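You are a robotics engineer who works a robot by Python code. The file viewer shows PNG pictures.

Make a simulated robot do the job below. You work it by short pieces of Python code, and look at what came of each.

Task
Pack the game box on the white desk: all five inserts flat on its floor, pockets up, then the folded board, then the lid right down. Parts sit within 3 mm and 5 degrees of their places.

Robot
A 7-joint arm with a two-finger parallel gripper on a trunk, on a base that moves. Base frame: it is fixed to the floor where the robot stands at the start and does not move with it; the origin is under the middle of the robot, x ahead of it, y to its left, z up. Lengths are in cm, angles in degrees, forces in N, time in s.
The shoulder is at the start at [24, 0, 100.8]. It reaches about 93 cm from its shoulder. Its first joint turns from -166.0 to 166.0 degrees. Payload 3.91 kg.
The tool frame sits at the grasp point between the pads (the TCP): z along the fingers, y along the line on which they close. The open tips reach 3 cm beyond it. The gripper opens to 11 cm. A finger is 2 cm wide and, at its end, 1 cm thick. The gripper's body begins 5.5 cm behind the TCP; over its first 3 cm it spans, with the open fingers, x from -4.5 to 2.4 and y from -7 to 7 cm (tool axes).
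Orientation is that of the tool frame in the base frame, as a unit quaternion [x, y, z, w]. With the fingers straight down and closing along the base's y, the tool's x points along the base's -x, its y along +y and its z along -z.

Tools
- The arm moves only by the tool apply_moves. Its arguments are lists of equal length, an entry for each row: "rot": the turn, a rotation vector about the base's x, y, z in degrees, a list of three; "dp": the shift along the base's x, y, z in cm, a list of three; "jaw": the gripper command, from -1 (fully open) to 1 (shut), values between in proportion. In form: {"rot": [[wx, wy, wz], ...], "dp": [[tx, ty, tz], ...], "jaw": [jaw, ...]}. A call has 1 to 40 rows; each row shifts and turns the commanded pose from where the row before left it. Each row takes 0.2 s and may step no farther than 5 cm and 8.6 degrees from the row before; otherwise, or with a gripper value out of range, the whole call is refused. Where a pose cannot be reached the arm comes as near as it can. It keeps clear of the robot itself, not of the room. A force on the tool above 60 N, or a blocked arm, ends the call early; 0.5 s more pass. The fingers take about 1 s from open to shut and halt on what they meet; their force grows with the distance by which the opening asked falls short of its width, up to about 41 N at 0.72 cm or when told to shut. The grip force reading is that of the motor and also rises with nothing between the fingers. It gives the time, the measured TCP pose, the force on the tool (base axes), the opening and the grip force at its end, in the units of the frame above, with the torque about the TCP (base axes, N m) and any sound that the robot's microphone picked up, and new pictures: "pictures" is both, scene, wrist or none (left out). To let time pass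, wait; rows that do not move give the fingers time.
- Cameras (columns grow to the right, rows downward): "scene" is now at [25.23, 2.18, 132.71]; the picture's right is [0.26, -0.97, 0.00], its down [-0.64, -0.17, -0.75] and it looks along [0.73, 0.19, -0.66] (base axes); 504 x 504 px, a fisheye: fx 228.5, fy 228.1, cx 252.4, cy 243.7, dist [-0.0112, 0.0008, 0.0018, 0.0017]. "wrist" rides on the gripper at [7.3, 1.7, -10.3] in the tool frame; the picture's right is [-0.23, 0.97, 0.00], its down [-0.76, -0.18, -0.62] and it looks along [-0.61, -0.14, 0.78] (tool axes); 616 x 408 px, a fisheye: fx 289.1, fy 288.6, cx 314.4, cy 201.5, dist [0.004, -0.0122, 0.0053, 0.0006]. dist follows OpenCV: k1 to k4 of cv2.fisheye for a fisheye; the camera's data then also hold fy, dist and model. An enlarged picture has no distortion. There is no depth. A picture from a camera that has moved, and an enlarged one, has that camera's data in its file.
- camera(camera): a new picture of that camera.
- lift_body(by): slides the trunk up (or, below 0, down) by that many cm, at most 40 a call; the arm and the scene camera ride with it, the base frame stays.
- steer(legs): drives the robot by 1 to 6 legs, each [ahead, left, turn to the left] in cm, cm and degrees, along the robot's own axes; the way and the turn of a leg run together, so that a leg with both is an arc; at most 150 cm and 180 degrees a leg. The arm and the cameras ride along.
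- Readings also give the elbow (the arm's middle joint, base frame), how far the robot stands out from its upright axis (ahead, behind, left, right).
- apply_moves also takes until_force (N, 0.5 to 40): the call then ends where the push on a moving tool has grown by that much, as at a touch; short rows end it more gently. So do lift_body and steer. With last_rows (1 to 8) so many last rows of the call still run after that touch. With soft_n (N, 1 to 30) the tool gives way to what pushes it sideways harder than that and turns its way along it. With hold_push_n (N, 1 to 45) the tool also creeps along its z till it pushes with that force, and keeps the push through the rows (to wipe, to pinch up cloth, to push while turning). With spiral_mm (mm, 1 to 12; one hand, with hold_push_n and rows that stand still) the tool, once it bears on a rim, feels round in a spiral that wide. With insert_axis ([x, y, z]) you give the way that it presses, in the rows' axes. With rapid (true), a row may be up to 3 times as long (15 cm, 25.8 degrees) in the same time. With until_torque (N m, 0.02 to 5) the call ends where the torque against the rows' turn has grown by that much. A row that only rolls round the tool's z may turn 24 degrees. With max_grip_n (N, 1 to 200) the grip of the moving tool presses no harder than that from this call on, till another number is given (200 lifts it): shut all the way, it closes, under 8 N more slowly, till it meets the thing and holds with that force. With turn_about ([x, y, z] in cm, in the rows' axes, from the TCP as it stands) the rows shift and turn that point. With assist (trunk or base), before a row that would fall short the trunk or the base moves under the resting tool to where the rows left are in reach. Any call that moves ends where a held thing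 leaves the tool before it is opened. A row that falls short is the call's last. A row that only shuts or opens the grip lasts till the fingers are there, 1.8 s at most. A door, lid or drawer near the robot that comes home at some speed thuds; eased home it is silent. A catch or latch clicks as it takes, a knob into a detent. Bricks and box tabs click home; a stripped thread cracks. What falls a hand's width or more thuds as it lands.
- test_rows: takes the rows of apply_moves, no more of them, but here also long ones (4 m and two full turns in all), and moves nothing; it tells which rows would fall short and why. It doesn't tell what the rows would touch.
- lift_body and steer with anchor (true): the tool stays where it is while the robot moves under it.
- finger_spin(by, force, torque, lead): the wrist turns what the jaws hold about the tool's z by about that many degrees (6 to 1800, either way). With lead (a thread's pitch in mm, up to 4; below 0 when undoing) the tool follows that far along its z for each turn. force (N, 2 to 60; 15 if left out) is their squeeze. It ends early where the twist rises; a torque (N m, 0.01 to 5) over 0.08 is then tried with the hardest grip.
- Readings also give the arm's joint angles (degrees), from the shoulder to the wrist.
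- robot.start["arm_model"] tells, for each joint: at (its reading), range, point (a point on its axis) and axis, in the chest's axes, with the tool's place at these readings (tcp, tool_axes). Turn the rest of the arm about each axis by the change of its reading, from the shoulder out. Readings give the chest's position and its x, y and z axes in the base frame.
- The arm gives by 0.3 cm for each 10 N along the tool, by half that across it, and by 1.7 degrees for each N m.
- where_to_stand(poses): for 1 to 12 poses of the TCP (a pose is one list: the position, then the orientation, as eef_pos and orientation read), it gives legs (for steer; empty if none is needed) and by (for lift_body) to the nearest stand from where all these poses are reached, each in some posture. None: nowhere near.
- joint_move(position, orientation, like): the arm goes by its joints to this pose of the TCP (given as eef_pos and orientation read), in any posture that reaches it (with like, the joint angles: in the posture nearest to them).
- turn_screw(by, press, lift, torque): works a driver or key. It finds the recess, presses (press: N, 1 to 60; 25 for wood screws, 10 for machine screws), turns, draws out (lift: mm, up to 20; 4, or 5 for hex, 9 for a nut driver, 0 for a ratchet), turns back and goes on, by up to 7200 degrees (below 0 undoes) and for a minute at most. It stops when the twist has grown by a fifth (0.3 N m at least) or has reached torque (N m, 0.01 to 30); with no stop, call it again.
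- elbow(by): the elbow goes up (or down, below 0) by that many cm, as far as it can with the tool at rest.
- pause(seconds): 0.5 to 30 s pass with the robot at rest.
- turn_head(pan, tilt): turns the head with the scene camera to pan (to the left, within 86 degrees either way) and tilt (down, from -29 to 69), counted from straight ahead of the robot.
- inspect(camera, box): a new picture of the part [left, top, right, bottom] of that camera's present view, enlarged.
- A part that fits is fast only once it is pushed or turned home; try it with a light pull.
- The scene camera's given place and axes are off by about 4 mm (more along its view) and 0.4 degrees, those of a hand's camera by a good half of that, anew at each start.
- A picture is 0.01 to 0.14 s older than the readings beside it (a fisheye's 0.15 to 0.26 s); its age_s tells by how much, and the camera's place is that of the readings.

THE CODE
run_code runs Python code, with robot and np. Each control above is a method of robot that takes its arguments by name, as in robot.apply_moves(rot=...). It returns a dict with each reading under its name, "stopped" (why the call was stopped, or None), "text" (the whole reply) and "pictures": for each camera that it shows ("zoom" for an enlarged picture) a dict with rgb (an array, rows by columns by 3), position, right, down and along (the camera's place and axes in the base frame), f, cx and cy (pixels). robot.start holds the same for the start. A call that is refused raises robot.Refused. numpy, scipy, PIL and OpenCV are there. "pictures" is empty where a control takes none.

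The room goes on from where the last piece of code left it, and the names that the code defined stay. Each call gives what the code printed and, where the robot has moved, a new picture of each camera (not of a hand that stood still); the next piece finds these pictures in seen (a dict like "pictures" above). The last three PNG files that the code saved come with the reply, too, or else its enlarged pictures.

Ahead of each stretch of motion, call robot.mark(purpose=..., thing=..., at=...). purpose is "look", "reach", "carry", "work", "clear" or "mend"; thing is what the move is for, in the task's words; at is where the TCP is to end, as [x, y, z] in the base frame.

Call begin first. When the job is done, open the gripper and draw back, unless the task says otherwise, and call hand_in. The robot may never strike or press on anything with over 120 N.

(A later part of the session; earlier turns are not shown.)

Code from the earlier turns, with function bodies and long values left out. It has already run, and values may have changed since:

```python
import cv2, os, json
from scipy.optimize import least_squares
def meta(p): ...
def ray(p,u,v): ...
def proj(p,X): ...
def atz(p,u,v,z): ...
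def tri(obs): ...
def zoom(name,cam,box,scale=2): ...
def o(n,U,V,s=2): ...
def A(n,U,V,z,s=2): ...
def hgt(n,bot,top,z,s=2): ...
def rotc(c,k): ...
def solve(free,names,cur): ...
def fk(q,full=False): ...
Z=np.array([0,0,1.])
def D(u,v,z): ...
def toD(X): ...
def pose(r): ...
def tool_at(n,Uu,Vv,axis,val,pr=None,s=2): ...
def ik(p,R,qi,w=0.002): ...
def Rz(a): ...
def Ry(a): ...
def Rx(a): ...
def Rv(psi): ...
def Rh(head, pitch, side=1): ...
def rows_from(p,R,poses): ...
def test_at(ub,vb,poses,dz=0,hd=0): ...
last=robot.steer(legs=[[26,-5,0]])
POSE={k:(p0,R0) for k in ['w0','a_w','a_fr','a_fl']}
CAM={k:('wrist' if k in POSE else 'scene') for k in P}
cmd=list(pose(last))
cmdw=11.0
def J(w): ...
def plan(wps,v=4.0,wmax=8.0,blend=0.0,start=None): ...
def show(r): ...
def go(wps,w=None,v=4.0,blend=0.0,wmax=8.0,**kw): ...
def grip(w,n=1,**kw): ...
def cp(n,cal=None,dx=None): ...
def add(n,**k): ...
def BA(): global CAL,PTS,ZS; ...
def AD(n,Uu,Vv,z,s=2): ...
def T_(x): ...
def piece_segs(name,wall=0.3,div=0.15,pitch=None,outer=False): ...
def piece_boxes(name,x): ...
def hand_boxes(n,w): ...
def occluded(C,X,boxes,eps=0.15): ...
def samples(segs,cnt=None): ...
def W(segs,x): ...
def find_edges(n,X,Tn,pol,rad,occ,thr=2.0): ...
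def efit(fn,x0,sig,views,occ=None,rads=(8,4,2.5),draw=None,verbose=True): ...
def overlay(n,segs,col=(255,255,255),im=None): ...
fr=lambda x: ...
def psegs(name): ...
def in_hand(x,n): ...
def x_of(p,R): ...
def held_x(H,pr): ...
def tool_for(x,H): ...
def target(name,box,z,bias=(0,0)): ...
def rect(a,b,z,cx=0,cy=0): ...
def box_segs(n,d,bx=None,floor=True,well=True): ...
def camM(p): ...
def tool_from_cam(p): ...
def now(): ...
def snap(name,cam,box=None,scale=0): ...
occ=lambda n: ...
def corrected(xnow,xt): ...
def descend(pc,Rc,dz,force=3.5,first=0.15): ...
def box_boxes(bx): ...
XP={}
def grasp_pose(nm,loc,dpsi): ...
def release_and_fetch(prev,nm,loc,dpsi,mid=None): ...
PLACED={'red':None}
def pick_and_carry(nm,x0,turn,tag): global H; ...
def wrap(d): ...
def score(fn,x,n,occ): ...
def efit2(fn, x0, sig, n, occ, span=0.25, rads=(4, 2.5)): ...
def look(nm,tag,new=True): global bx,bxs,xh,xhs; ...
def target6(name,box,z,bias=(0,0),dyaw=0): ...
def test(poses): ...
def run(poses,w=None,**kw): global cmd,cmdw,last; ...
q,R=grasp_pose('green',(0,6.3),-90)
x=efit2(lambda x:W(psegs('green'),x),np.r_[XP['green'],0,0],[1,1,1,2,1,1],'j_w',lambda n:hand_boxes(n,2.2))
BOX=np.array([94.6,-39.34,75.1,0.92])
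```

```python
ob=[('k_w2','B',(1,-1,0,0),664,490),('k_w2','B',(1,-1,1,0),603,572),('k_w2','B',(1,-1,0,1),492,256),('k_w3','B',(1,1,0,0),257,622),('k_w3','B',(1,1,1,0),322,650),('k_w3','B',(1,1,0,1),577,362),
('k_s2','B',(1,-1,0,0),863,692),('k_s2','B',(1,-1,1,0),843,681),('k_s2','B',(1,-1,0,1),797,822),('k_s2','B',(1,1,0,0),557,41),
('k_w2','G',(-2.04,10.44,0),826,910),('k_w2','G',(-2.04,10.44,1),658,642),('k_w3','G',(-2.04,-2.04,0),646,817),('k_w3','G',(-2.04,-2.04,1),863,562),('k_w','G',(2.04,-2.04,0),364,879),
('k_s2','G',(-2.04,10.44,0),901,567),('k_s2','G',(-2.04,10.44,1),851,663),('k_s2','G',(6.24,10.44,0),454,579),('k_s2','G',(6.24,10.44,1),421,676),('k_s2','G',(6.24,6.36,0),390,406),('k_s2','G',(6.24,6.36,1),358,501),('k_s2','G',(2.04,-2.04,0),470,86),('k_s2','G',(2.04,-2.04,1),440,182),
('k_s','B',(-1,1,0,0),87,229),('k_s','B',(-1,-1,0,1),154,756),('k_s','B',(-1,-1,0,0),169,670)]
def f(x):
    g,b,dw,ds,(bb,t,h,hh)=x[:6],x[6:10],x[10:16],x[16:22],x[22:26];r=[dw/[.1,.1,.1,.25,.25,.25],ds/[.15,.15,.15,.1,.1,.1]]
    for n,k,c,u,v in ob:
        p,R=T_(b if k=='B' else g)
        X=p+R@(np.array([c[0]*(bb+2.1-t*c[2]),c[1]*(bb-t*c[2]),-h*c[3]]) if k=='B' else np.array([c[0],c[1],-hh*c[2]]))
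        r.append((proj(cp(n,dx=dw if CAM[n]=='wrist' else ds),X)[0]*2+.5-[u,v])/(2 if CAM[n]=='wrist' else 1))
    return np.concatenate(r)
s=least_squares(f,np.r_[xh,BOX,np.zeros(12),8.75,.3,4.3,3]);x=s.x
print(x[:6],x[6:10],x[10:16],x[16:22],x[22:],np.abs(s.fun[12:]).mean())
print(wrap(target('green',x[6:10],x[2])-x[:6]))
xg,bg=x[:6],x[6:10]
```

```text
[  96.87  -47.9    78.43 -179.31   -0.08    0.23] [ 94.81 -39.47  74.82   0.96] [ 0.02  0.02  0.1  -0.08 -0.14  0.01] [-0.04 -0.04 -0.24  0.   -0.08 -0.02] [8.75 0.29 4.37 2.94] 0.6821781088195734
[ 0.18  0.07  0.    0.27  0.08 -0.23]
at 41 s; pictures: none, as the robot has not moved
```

```python
BD=np.array([10.85,8.75,.3,4.33,4.03,2.04,1.1])
_cp=cp;DX={}
def cp(n,cal=None,dx=None): return _cp(n,cal,dx if dx is not None else DX.get(n))
def jfit(nm,views,x0,b0,dw0=None,ds0=None,rads=(6,4,2.5),w=.2,names=None):
    ks=list(PLACED) if names is None else names
    x=np.r_[x0 if nm else np.zeros(6),b0[:4],np.zeros(6) if dw0 is None else dw0,np.zeros(6) if ds0 is None else ds0,np.zeros(3*len(ks))];xi=x.copy();xi[10:]=0
    sig=np.r_[[1,1,1,2,1,1],[1,1,1,2],[.1,.1,.1,.25,.25,.25],[.15,.15,.15,.1,.1,.1],[.2,.2,1]*len(ks)]
    def poses(x):
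        d={'box':x[6:10]}
        if nm:d[nm]=x[:6]
        for i,k in enumerate(ks): q=x[22+3*i:25+3*i];d[k]=target6(k,x[6:10],x[8]-1.05,q[:2],q[2])
        return d
    def setdx(x):
        for n in views: DX[n]=x[10:16] if CAM[n]=='wrist' else x[16:22]
    for rad in rads:
        setdx(x);ps=poses(x);M=[]
        for n in views:
            hb=hand_boxes(n,w)+[(POSE[n][0]+POSE[n][1]@np.array([-3.4,0,-9.5]),POSE[n][1],np.array([1.3,2.2,3]))]
            oc=hb+box_boxes(ps['box'])+(piece_boxes(nm,ps[nm]) if nm else [])
            for k,xx in ps.items():
                X,Tn,pol,sid,_=samples(box_segs(n,BD) if k=='box' else psegs(k));p,R=T_(xx)
                ok,e,nn=find_edges(n,p+X@R.T,Tn@R.T,pol,rad if CAM[n]=='wrist' else min(rad,3),hb if k==nm else oc+(sum([piece_boxes(j,ps[j]) for j in ks],[]) if k=='box' else []))
                if ok.any():M.append((n,k,X[ok],e[ok],nn[ok]))
        def f(y,pr=False):
            x=xi+y*sig;setdx(x);ps=poses(x);r=[];cs={n:cp(n) for n in views}
            for n,k,X,e,nn in M:
                p,R=T_(ps[k]);r.append(((proj(cs[n],p+X@R.T)-e)*nn).sum(1))
                if pr:print(n,k,len(X),round(float(np.median(np.abs(r[-1]))),2),end='; ')
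            return np.concatenate(r+[np.tile(y*.1,100)])
        s=least_squares(f,(x-xi)/sig,loss='cauchy',f_scale=max(.6,rad/4));x=xi+s.x*sig
    f(s.x,True);ps=poses(x);print('\nheld',x[:6],'box',x[6:10],'dw',x[10:16],'ds',x[16:22],'placed (right,far,yaw)',dict(zip(ks,x[22:].reshape(-1,3))))
    if nm:print('d',wrap(target(nm,x[6:10],x[2])-x[:6]),'top above rim',x[2]-x[8])
    for i,n in enumerate(views[:2]):
        im=None
        for k,xx in ps.items(): im=overlay(n,W(box_segs(n,BD) if k=='box' else psegs(k),xx),(255,255,255) if k=='box' else (0,255,255) if k==nm else (0,255,0),im)
        im.save('f%d.png'%(i+1))
    return x[:6],x[6:10]
x1,b1=jfit('green',['k_w','k_s','k_w2','k_w3','k_s2'],xg,bg,x[10:16],x[16:22])
```

```text
k_w box 135 0.18; k_w green 103 0.18; k_s box 324 0.38; k_s green 107 0.2; k_s red 182 0.08; k_s yellow 133 0.15; k_w2 box 18 0.09; k_w2 green 10 0.11; k_w3 box 53 0.18; k_w3 green 18 0.09; k_s2 box 177 0.56; k_s2 green 107 0.31; k_s2 red 30 0.12; k_s2 yellow 113 0.21; 
held [  96.81  -47.93   78.45 -179.33   -0.48    0.21] box [ 94.67 -39.5   74.86   0.99] dw [-0.06  0.02  0.09 -0.14 -0.12  0.06] ds [ 0.14 -0.04 -0.21 -0.11  0.09  0.  ] placed (right,far,yaw) {'red': array([0.1, 0. , 0.1]), 'yellow': array([ 0.02, -0.02,  0.32])}
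d [ 0.1   0.07  0.    0.31  0.48 -0.21] top above rim 3.592753923927887
at 41 s; pictures: f1.png, f2.png
```

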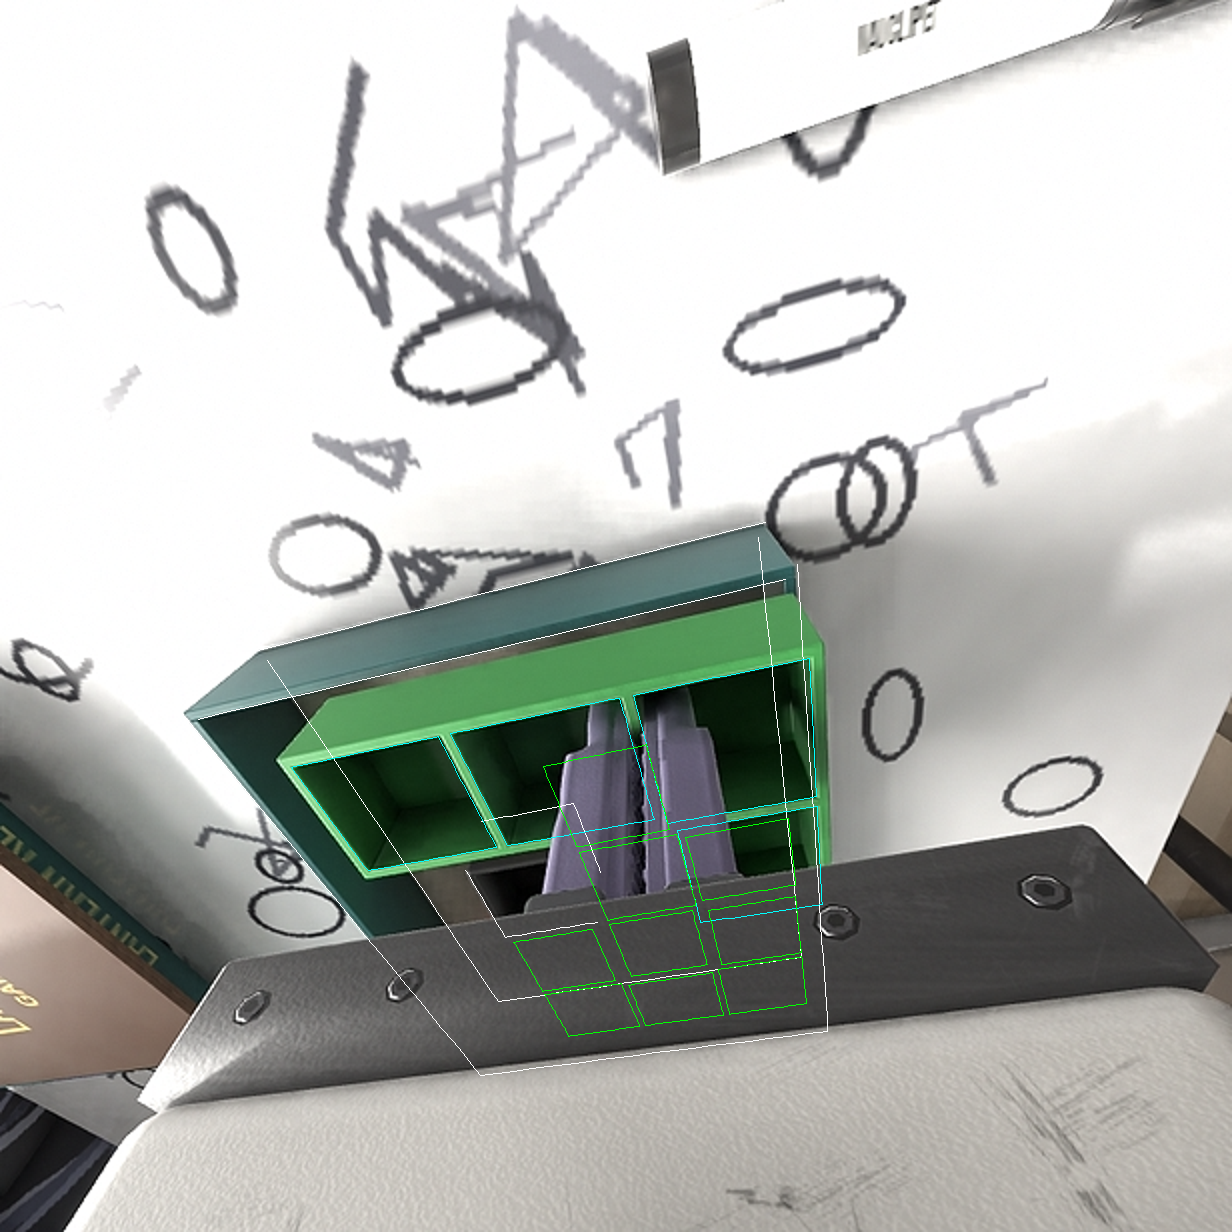

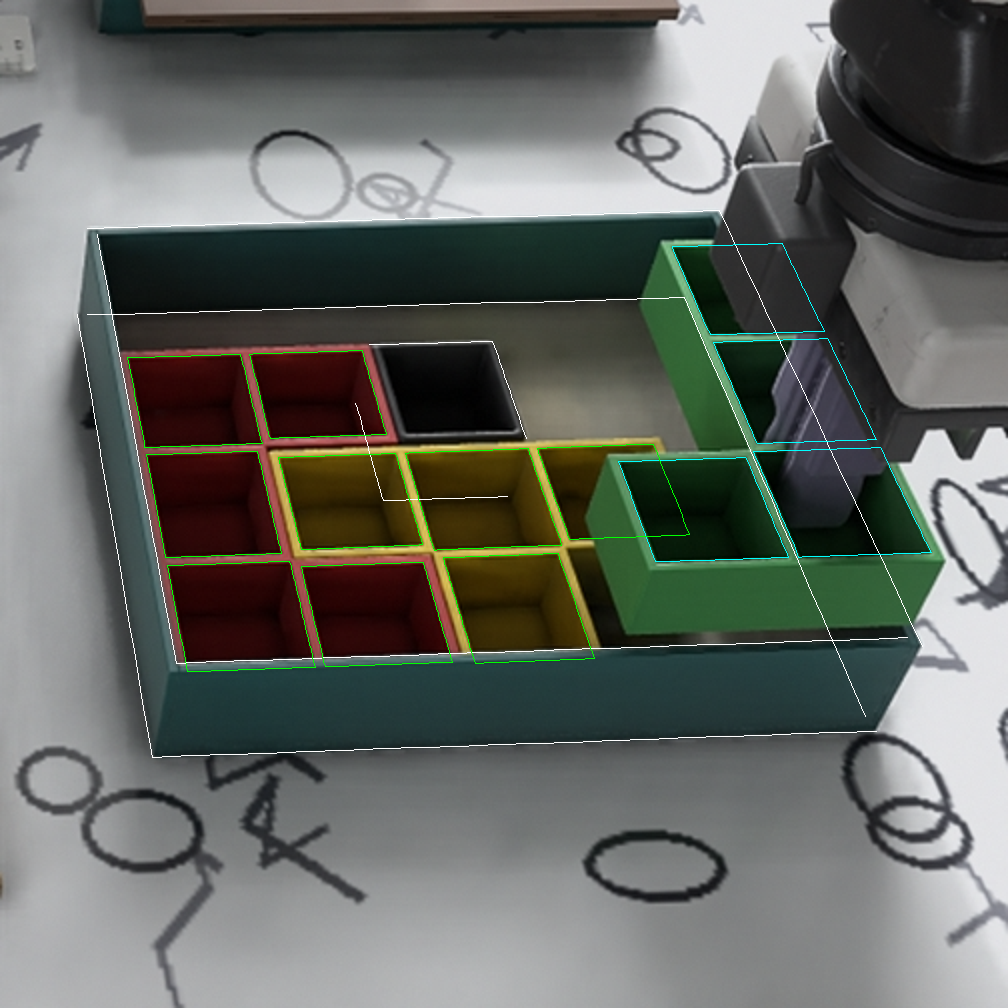

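```python
xm=(x1+xg)/2;bm=(b1+bg)/2
pc,Rc=corrected(xm,target6('green',bm,xm[2],(0.0,0.0)))
print(toD(pc-cmd[0]))
descend(pc,Rc,xm[2]-bm[2]+1.07)
H=in_hand(xh,'k_w')
snap('l_s','scene',[270,240,355,325]);snap('l_w','wrist',[110,0,510,300])
xh=efit2(lambda x:W(psegs('green'),x),held_x(H,POSE['l_w']),[1,1,1,2,1,1],'l_w',lambda n:hand_boxes(n,.2))
BOX=np.array([94.66,-39.38,75.03,0.97])
x1,b1=jfit('green',['l_w','l_s'],xh,BOX,rads=(8,6,4,2.5))
```

```text
[ 0.13  0.03 -0.02]
t 44.9 stop stopped in row 16: the force on the tool changed by as much as was asked; the commanded pose now lies on the row's line, as far along as the tool got | uvz [ 90.44 -47.85  75.02] err [-0.2  -0.07  0.22] rerr [ 0.08  0.26 -0.08] F [-0.22 -0.04  1.  ] T [-0.03  0.05 -0.01] w 0.16 gf 41.4 q [64.9, 87.6, -95.2, 97.1, 87.1, -84.9, -75.5] elb [ 54.7  -54.13  98.92] chest [39.8, -5.06, 100.61]
    joints allow a turn about the tool's z of [250.0, -90.0]
    stopped in row 16 the force on the tool changed by as much as was asked; the commanded pose now lies on the row's line, as far along as the tool got
['l_w'] x [96.784, -47.595, 74.111, -179.093, -0.193, -0.157] n 103 inl 100 med 0.18
l_w box 157 0.11; l_w green 103 0.23; l_w yellow 4 0.17; l_s box 326 0.27; l_s green 89 0.21; l_s red 182 0.08; l_s yellow 152 0.14; 
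held [  96.77  -47.56   74.11 -178.71    0.23    0.01] box [ 94.54 -39.35  75.11   0.99] dw [ 0.01 -0.02  0.01  0.07 -0.    0.2 ] ds [-0.01  0.05 -0.03 -0.08  0.07 -0.02] placed (right,far,yaw) {'red': array([ 0.09, -0.01,  0.12]), 'yellow': array([-0.02, -0.01,  0.35])}
d [ 0.01 -0.15  0.   -0.29 -0.23 -0.01] top above rim -0.9991913659368237
at 45 s; pictures: scene, wrist, f1.png, f2.png
```

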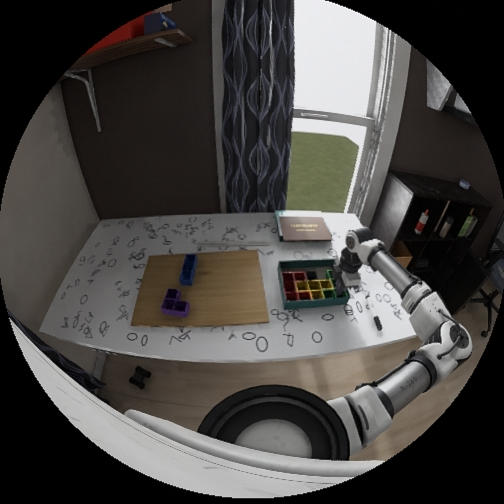

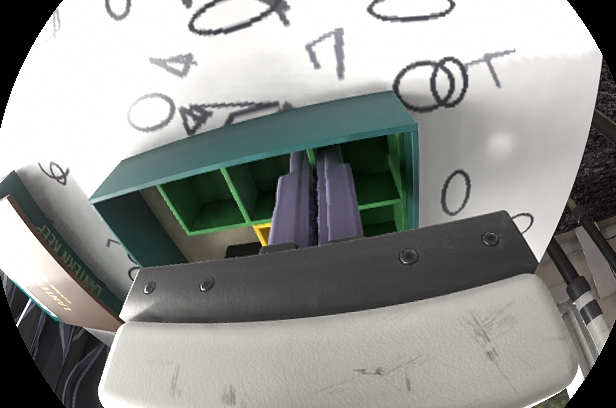

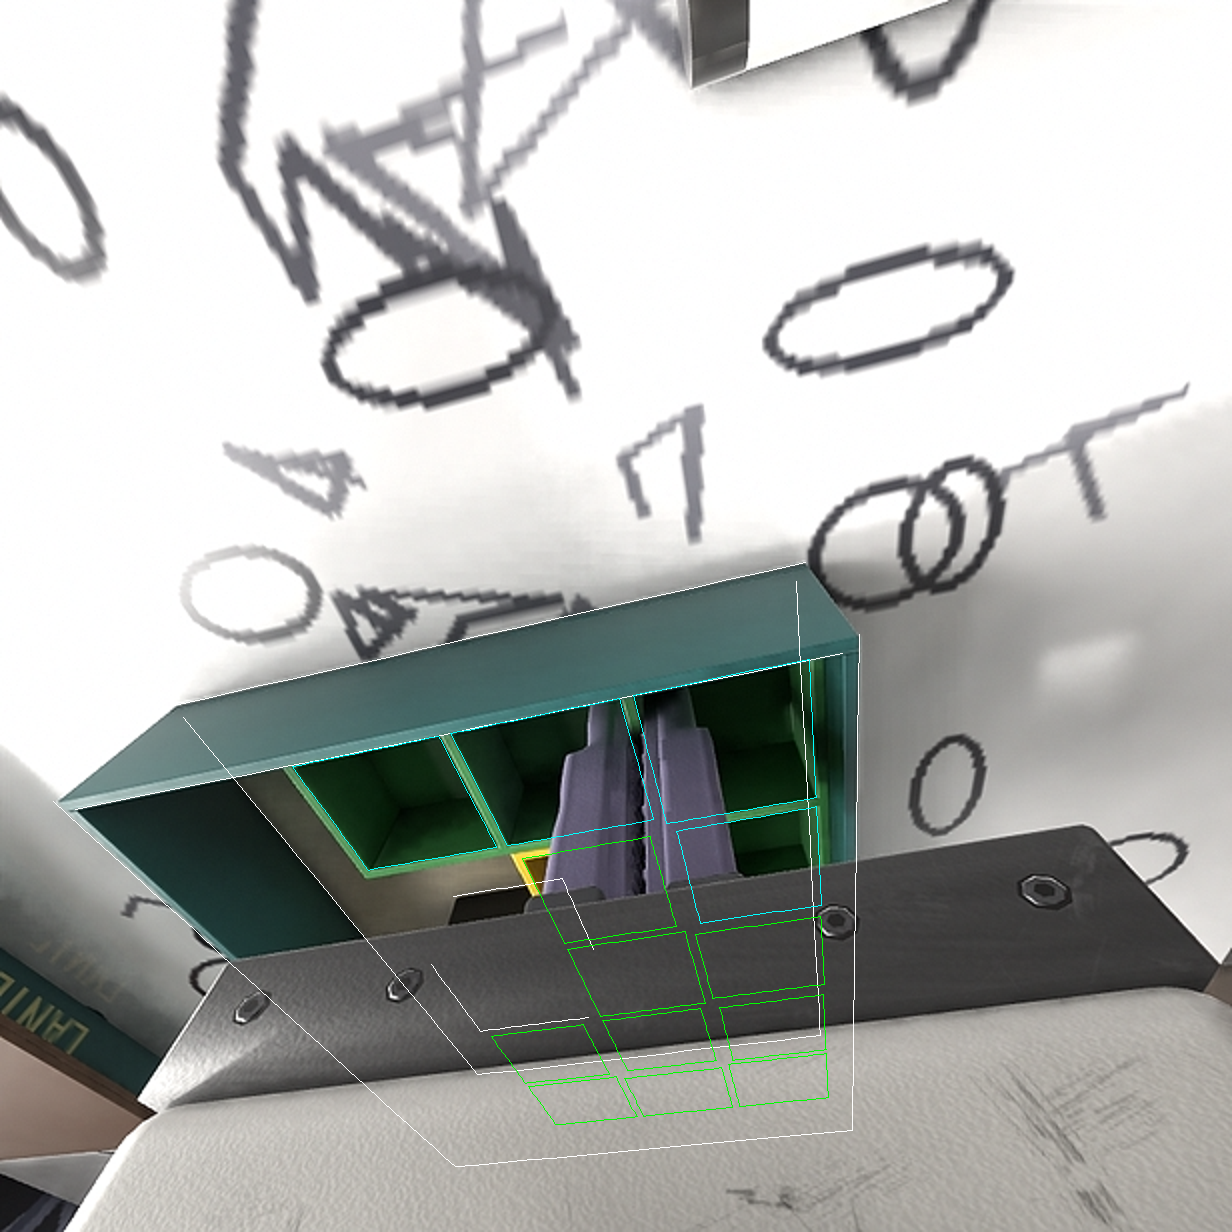

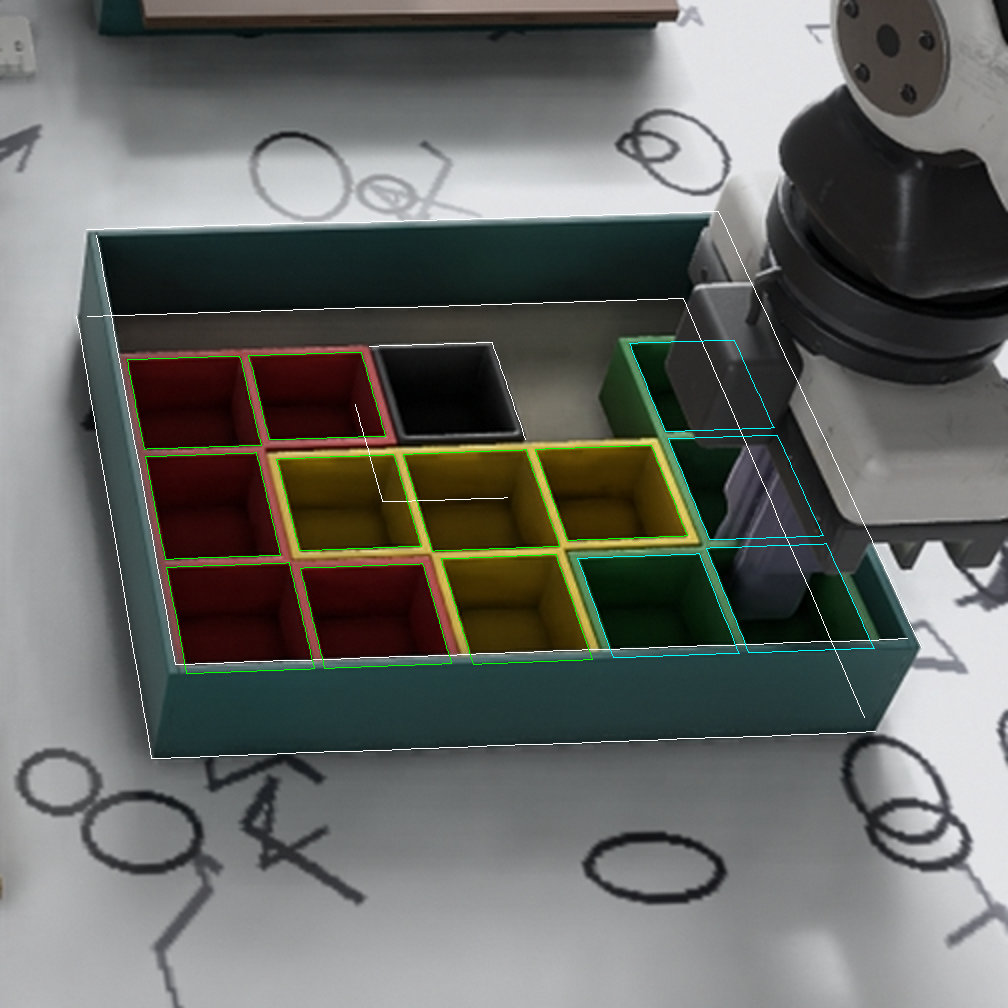

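```python
snap('l_s2','scene',[298,260,342,304],2);snap('l_w2','wrist',[150,150,290,270],2)
DX['l_s2']=DX['l_s'];DX['l_w2']=DX['l_w']
```

```text
at 45 s; pictures: l_s2.png, l_w2.png
```

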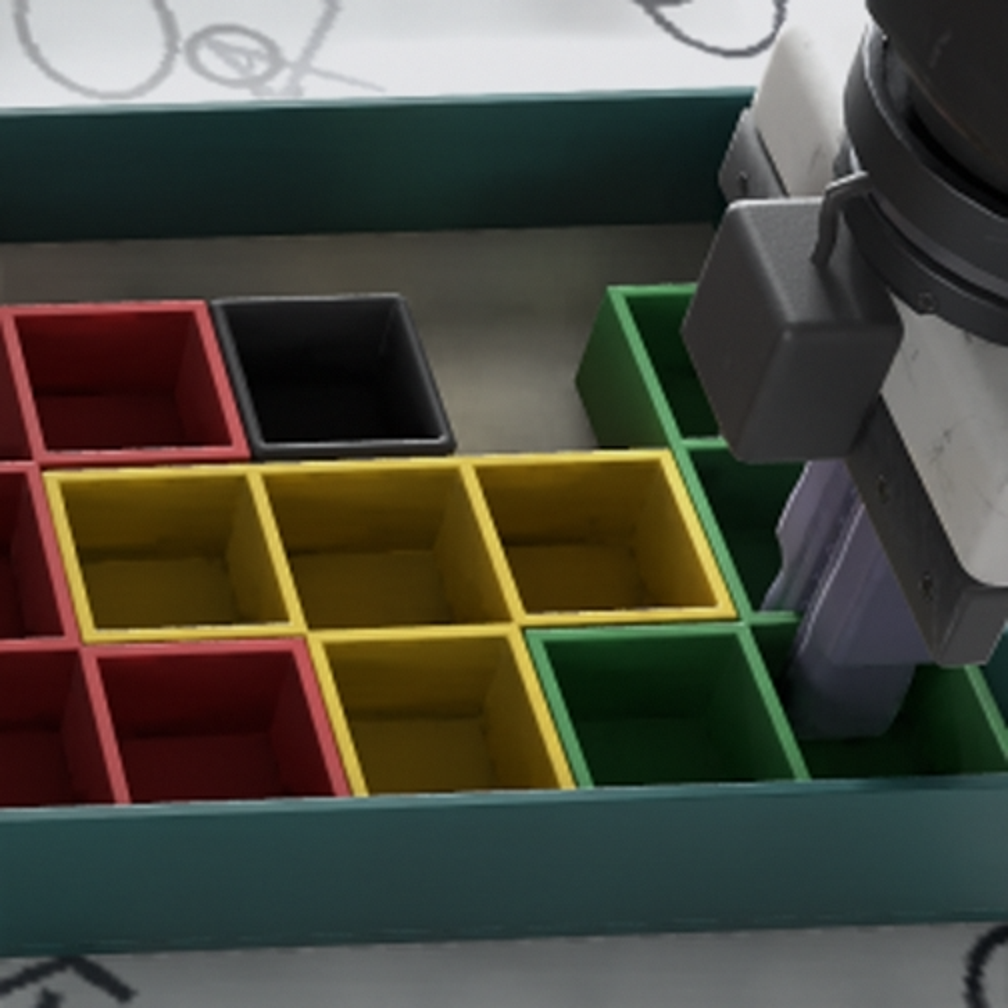

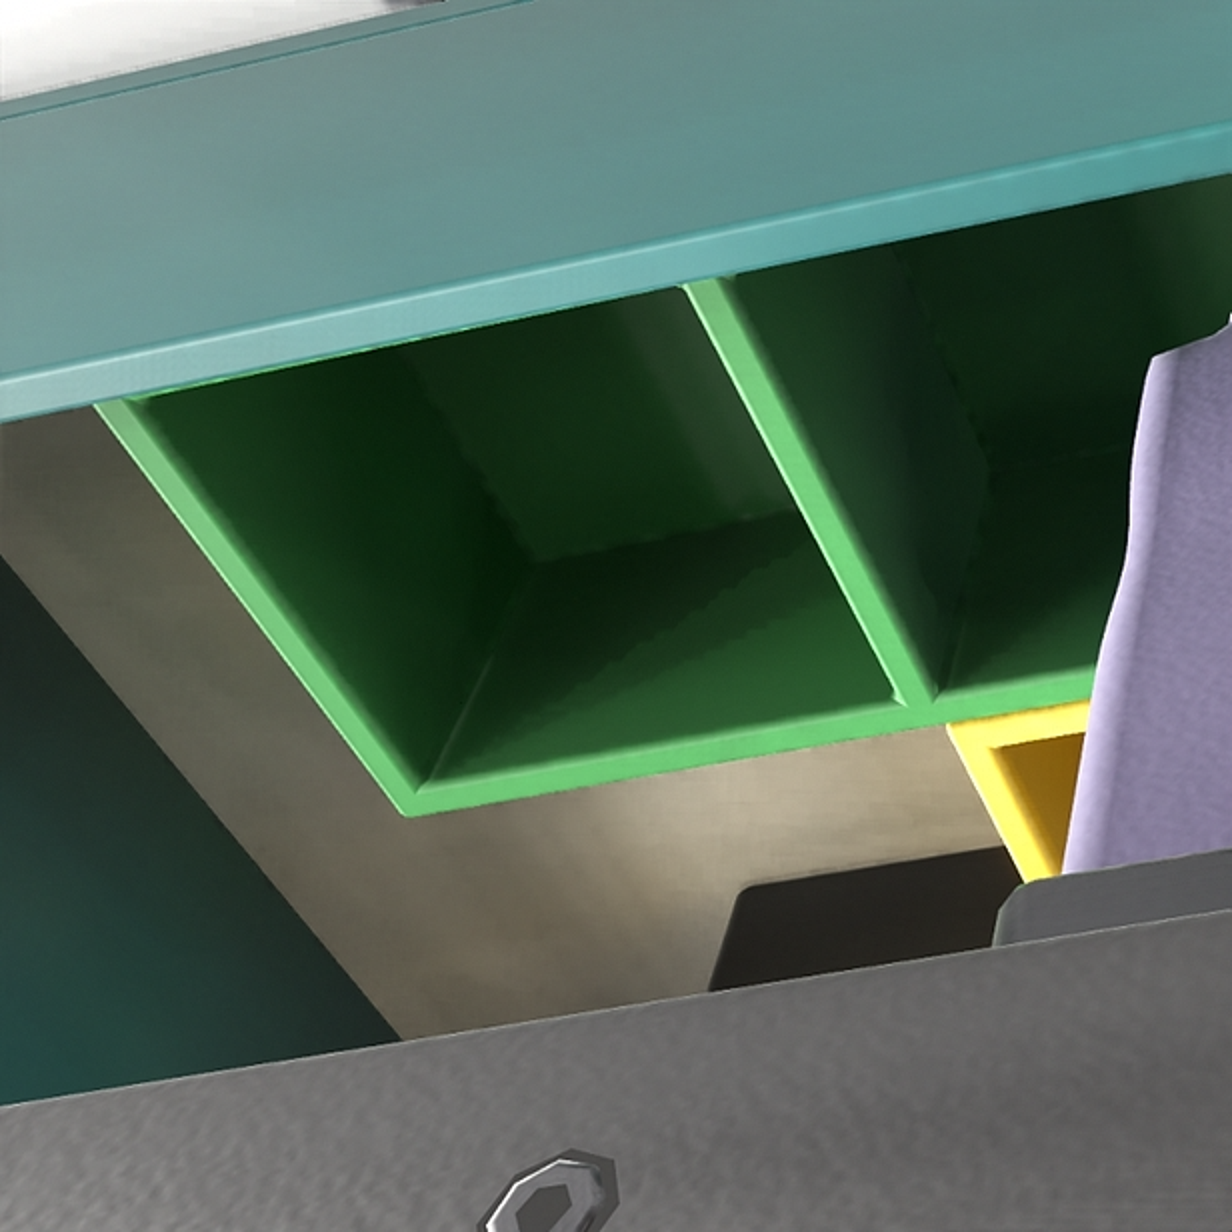

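```python
print(AD('l_s2',401,294,74.06),AD('l_s2',609,286,74.06),AD('l_s2',457,450,74.06),AD('l_s2',670,445,74.06))
pc,Rc=corrected(x1,target6('green',b1,x1[2]+.03,(0.04,-0.02),-0.1))
print(toD(pc-cmd[0]))
go([(pc,Rc)])
snap('m_s','scene',[270,240,355,325]);snap('m_w','wrist',[110,0,510,300]);snap('m_s2','scene',[298,260,342,304],2)
x1,b1=jfit('green',['m_w','m_s'],held_x(H,POSE['m_w']),b1,rads=(8,6,4,2.5))
os.remove('f1.png');os.remove('f2.png')
```

```text
[ 98.67 -41.24  74.06] [ 98.79 -45.56  74.06] [ 94.6  -41.36  74.06] [ 94.63 -45.59  74.06]
[-0.01 -0.15  0.03]
t 45.5 stop None | uvz [ 90.58 -47.75  74.99] err [-0.06  0.18 -0.06] rerr [ 0.16  0.29 -0.26] F [-0.23  1.32  0.3 ] T [0.04 0.06 0.02] w 0.16 gf 40.3 q [64.8, 87.5, -95.1, 96.7, 87.1, -85.1, -75.4] elb [ 55.17 -54.14  98.56] chest [39.8, -5.07, 100.61]
    joints allow a turn about the tool's z of [250.0, -90.0]
m_w box 144 0.1; m_w green 99 0.39; m_w yellow 3 0.12; m_s box 324 0.27; m_s green 87 0.21; m_s red 182 0.07; m_s yellow 152 0.14; 
held [  96.82  -47.74   74.18 -179.07   -0.11    0.04] box [ 94.64 -39.44  75.08   0.98] dw [-0.04  0.01  0.04  0.08  0.07  0.16] ds [ 0.09 -0.02 -0.08 -0.07  0.05 -0.02] placed (right,far,yaw) {'red': array([ 0.09, -0.01,  0.14]), 'yellow': array([-0.03, -0.01,  0.39])}
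d [ 0.07 -0.06  0.    0.05  0.11 -0.04] top above rim -0.9014722686018359
at 46 s; pictures: scene, wrist, m_s2.png
```

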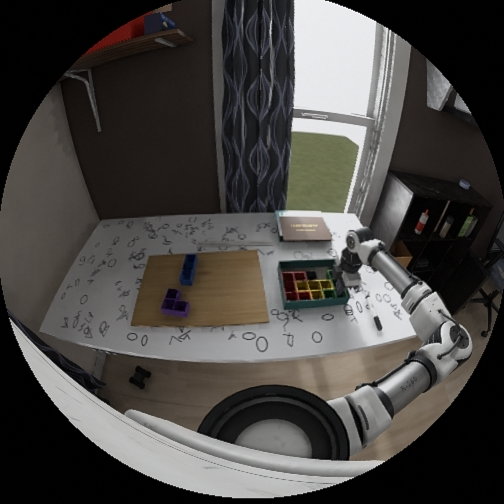

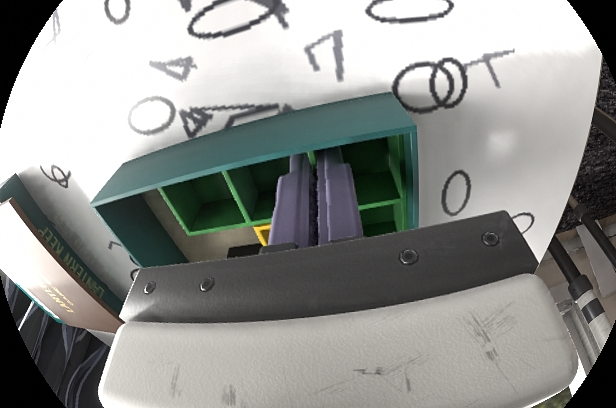

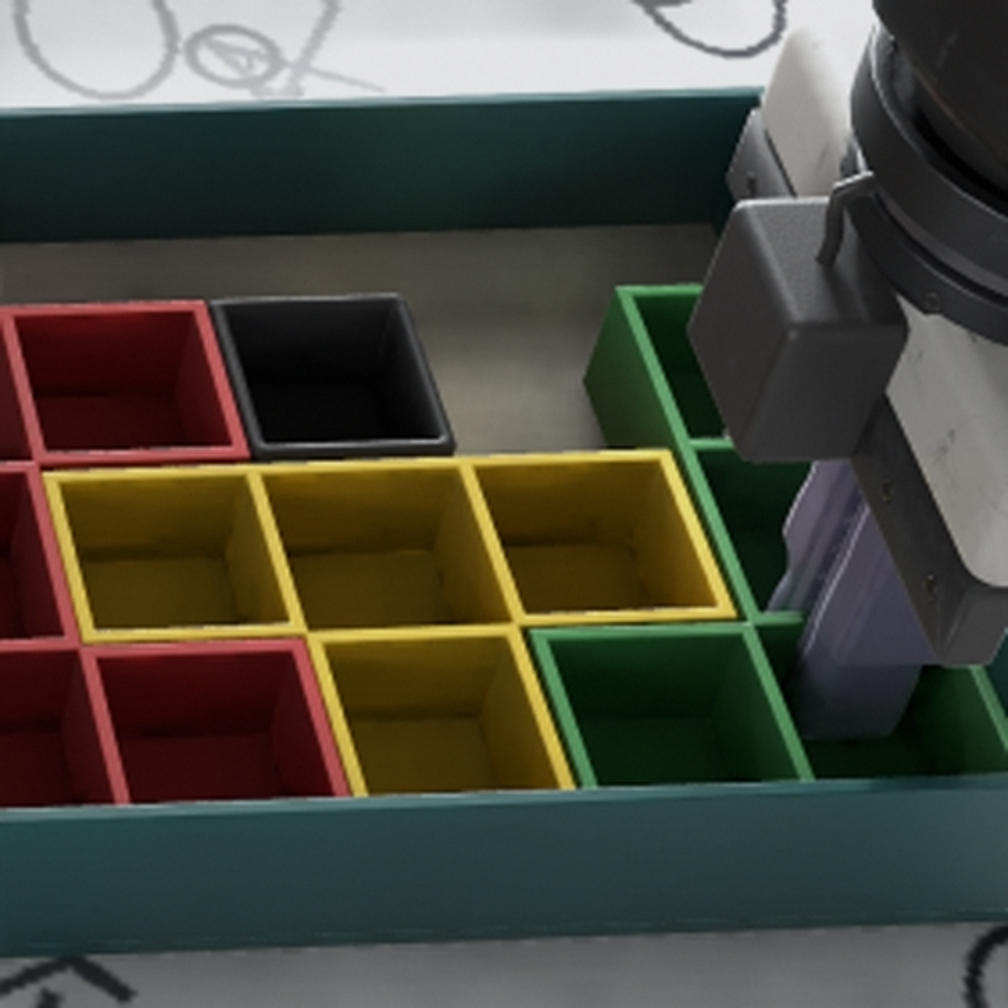

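```python
PLACED['green']=None
BOX=np.array([94.62,-39.38,75.06,0.98])
release_and_fetch('green','purple',(0,2.1),90)
snap('n_w','wrist',[110,0,510,300]);snap('n_s','scene',[270,240,355,325])
x=efit2(lambda x:W(psegs('purple'),x),np.r_[XP['purple'],0,0],[1,1,1,2,1,1],'n_w',lambda n:hand_boxes(n,2.2))
h_=in_hand(x,'n_w');print(h_)
assert np.linalg.norm(h_[0]-[0,2.1,1.0])<0.5
def look(nm,tag):
    global xh,x1,b1,H
    snap(tag+'_s','scene',[270,240,355,325]);snap(tag+'_w','wrist',[110,0,510,300])
    xh=efit2(lambda x:W(psegs(nm),x),held_x(H,POSE[tag+'_w']),[1,1,1,2,1,1],tag+'_w',lambda n:hand_boxes(n,.2))
    x1,b1=jfit(nm,[tag+'_w',tag+'_s'],xh,BOX,rads=(9,6,4,2.5))
pick_and_carry('purple',x,-83,'o')
```

```text
t 46.3 stop None | uvz [ 90.59 -47.76  74.99] err [-0.05  0.17 -0.06] rerr [ 0.16  0.29 -0.26] F [ 0.18  0.26 -0.5 ] T [0.01 0.02 0.01] w 2.19 gf 0.1 q [64.8, 87.5, -95.1, 96.7, 87.1, -85.1, -75.4] elb [ 55.17 -54.14  98.56] chest [39.8, -5.07, 100.61]
    mean force [-0.24, 0.14, -0.03]
    joints allow a turn about the tool's z of [250.0, -90.0]
t 51.3 stop None | uvz [87.24  6.89 75.74] err [-0.07  0.02  0.09] rerr [-0.13  0.19  0.08] F [ 0.42 -0.34 -0.6 ] T [-0.02 -0.01 -0.01] w 2.19 gf 0.1 q [4.0, 90.3, -96.2, 106.5, 88.7, -84.1, 2.1] elb [ 81.1  -28.63  99.85] chest [39.81, -5.15, 100.14]
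    joints allow a turn about the tool's z of [170.0, -170.0]
['n_w'] x [85.386, 7.369, 74.372, -6.474, -0.079, 0.486] n 103 inl 101 med 0.11
(array([-0.09,  1.86,  1.18]), array([[ 1.  ,  0.  , -0.  ],
       [ 0.  , -1.  , -0.01],
       [-0.  ,  0.01, -1.  ]]))
t 52.1 stop None | uvz [87.22  6.91 75.74] err [-0.09  0.04  0.09] rerr [ 0.1   0.06 -0.41] F [0.64 0.75 0.7 ] T [ 0.   -0.05  0.  ] w 0.19 gf 41.4 q [4.0, 90.3, -96.1, 106.5, 88.6, -84.1, 2.6] elb [ 81.27 -28.57  99.94] chest [39.8, -5.15, 100.14]
    mean force [-0.09, 0.02, 0.08]
    joints allow a turn about the tool's z of [170.0, -170.0]
['o_w0'] x [85.038, 7.06, 74.58, -6.425, -0.135, 0.676] n 92 inl 91 med 0.09
[-0.08  2.07  1.  ]
t 56.9 stop None | uvz [100.84 -45.64  79.52] err [-0.1  -0.11 -0.1 ] rerr [ 0.14 -0.28  0.01] F [ 0.19 -0.06 -0.1 ] T [0.01 0.03 0.02] w 0.19 gf 41.3 q [47.9, 91.7, -93.2, 77.7, 91.8, -87.0, 12.3] elb [ 64.73 -50.05 101.75] chest [39.67, -5.02, 100.93]
    joints allow a turn about the tool's z of [160.0, -180.0]
['o_w'] x [100.761, -43.406, 78.601, -89.153, 0.273, -0.255] n 92 inl 90 med 0.12
o_w box 125 0.41; o_w purple 89 0.18; o_w red 57 0.07; o_w yellow 118 0.19; o_w green 112 0.11; o_s box 333 0.26; o_s purple 90 0.24; o_s red 182 0.1; o_s yellow 152 0.13; o_s green 129 0.11; 
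held [100.81 -43.46  78.63 -89.    -0.28  -0.34] box [ 94.48 -39.36  75.04   1.  ] dw [ 0.05 -0.02  0.02 -0.26 -0.11  0.15] ds [-0.1   0.04 -0.04 -0.1   0.08 -0.02] placed (right,far,yaw) {'red': array([ 0.1 , -0.  ,  0.14]), 'yellow': array([-0.01,  0.02,  0.35]), 'green': array([0.09, 0.1 , 0.03])}
d [ 0.04  0.01  0.   -0.    0.28  0.34] top above rim 3.5922867353492904
at 57 s; pictures: scene, wrist, f1.png, f2.png
```

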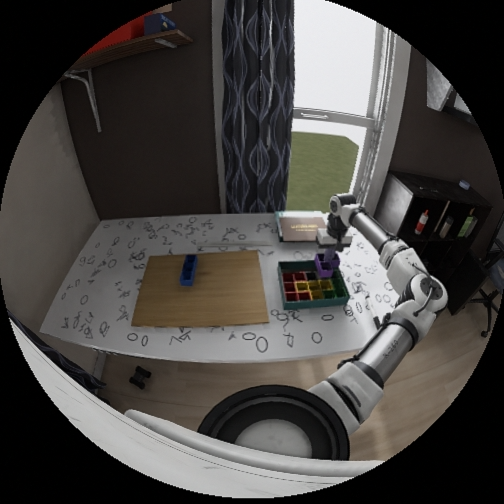

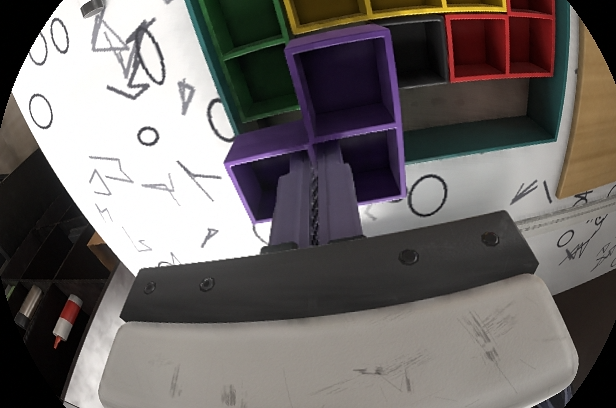

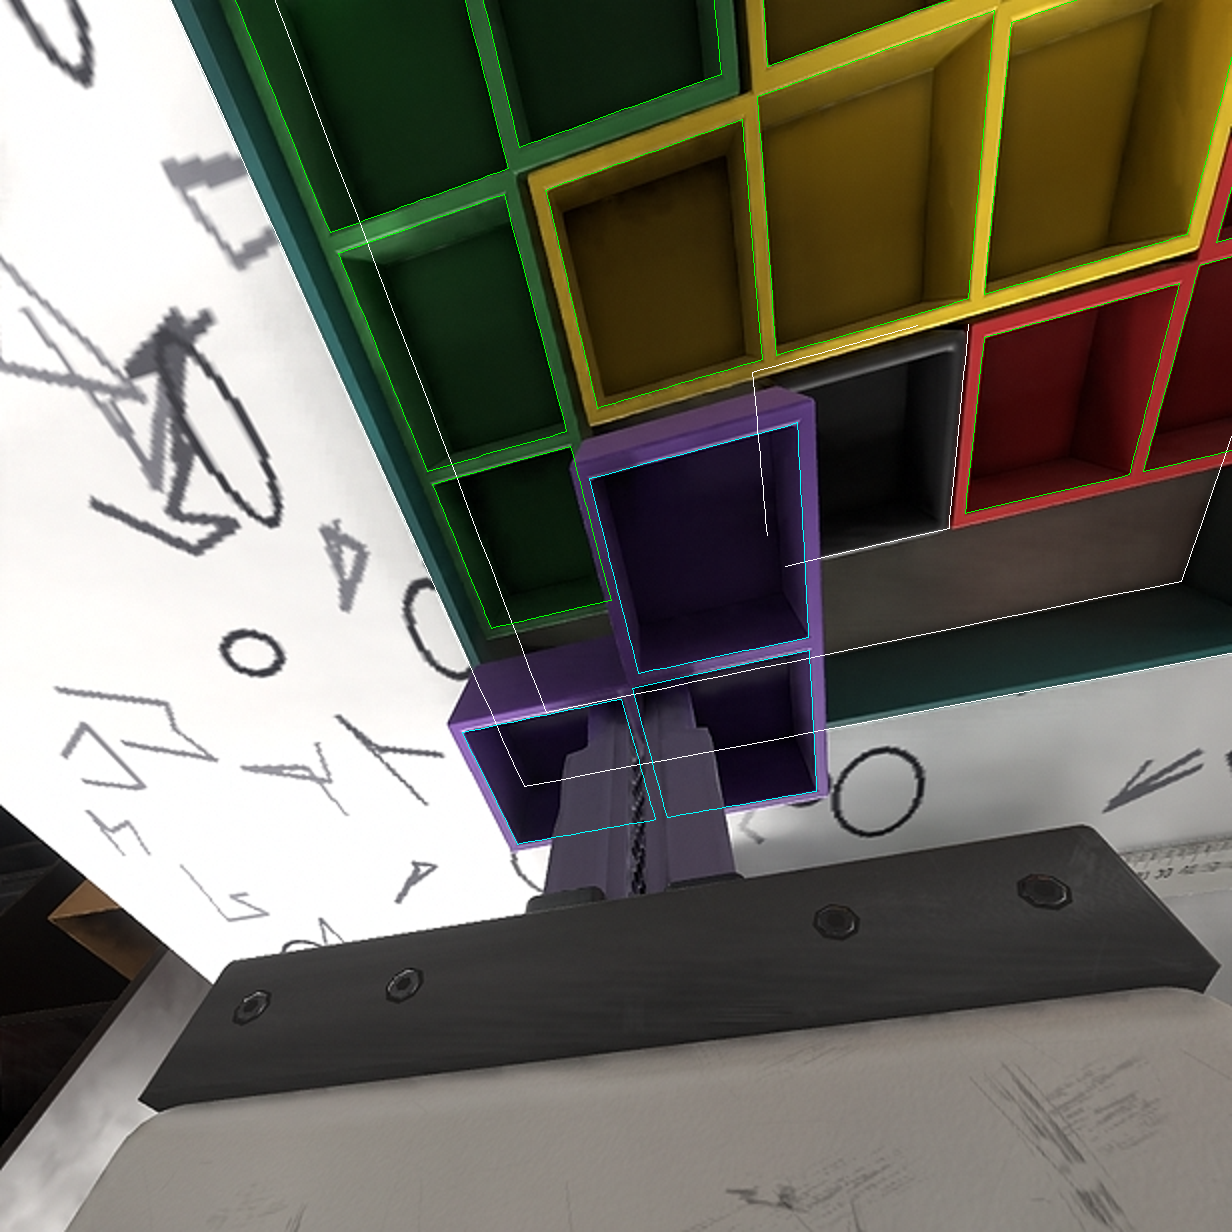

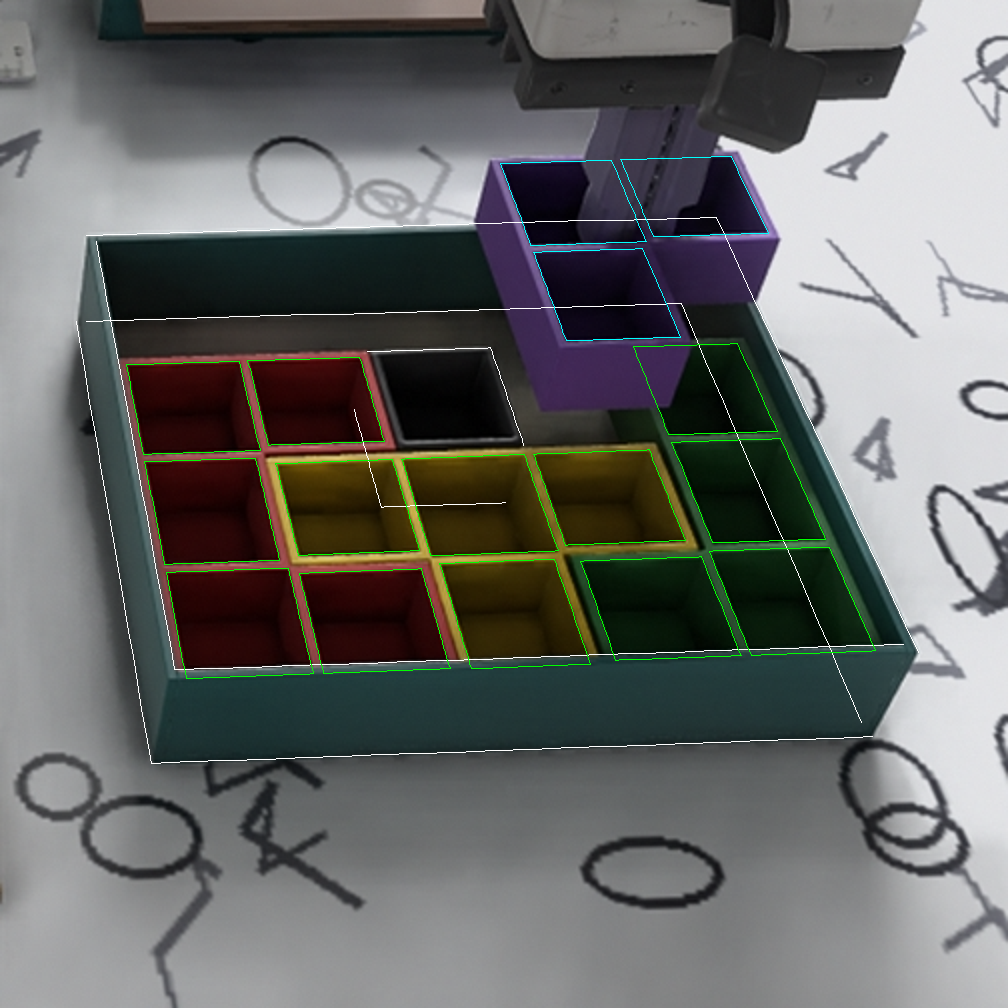

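```python
def descend2(nm,x1,b1,biasA,biasB,force=3.5):
    pa,Ra=corrected(x1,target6(nm,b1,x1[2],biasA));pb,Rb=corrected(x1,target6(nm,b1,x1[2],biasB))
    dz=x1[2]-b1[2]+1.05;rim=x1[2]-b1[2]-3.0;zs=[.1]
    while zs[-1]<dz-1e-6:
        left=dz-zs[-1];zs.append(zs[-1]+min(left,0.25 if zs[-1]<rim+1.3 else (0.45 if left>0.8 else 0.2)))
    print(toD(pa-cmd[0]),toD(pb-cmd[0]),len(zs))
    return run([(pa+(pb-pa)*np.clip((z-rim-.15)/.45,0,1)-z*Z,Ra) for z in zs],until_force=force)
H=in_hand(xh,'o_w')
descend2('purple',x1,b1,(0.0,0.0),(0.05,0.1))
look('purple','p')
```

```text
[ 0.05  0.01 -0.01] [ 0.15 -0.04 -0.01] 17
t 60.5 stop None | uvz [101.09 -45.55  75.14] err [0.   0.03 0.17] rerr [ 0.28 -0.09  0.01] F [-0.82  0.04  3.2 ] T [ 0.02 -0.01 -0.01] w 0.19 gf 41.3 q [46.9, 88.7, -96.1, 75.8, 90.3, -83.9, 11.4] elb [ 65.29 -49.64  99.57] chest [39.79, -5.02, 100.7]
    joints allow a turn about the tool's z of [160.0, -180.0]
['p_w'] x [100.982, -43.494, 74.124, -89.11, 0.793, 0.241] n 92 inl 89 med 0.14
p_w box 123 0.48; p_w purple 91 0.16; p_w red 21 0.06; p_w yellow 76 0.17; p_w green 99 0.16; p_s box 343 0.21; p_s purple 91 0.17; p_s red 182 0.12; p_s yellow 152 0.14; p_s green 141 0.13; 
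held [101.05 -43.51  74.12 -89.01   0.21  -0.33] box [ 94.52 -39.44  75.08   1.02] dw [ 0.03  0.01  0.01 -0.18 -0.15  0.14] ds [-0.08 -0.03 -0.02 -0.1   0.05 -0.04] placed (right,far,yaw) {'red': array([0.1 , 0.01, 0.08]), 'yellow': array([0.  , 0.02, 0.35]), 'green': array([ 0.11,  0.1 , -0.09])}
d [-0.15 -0.02  0.    0.03 -0.21  0.33] top above rim -0.9689050650283804
at 61 s; pictures: scene, wrist, f1.png, f2.png
```

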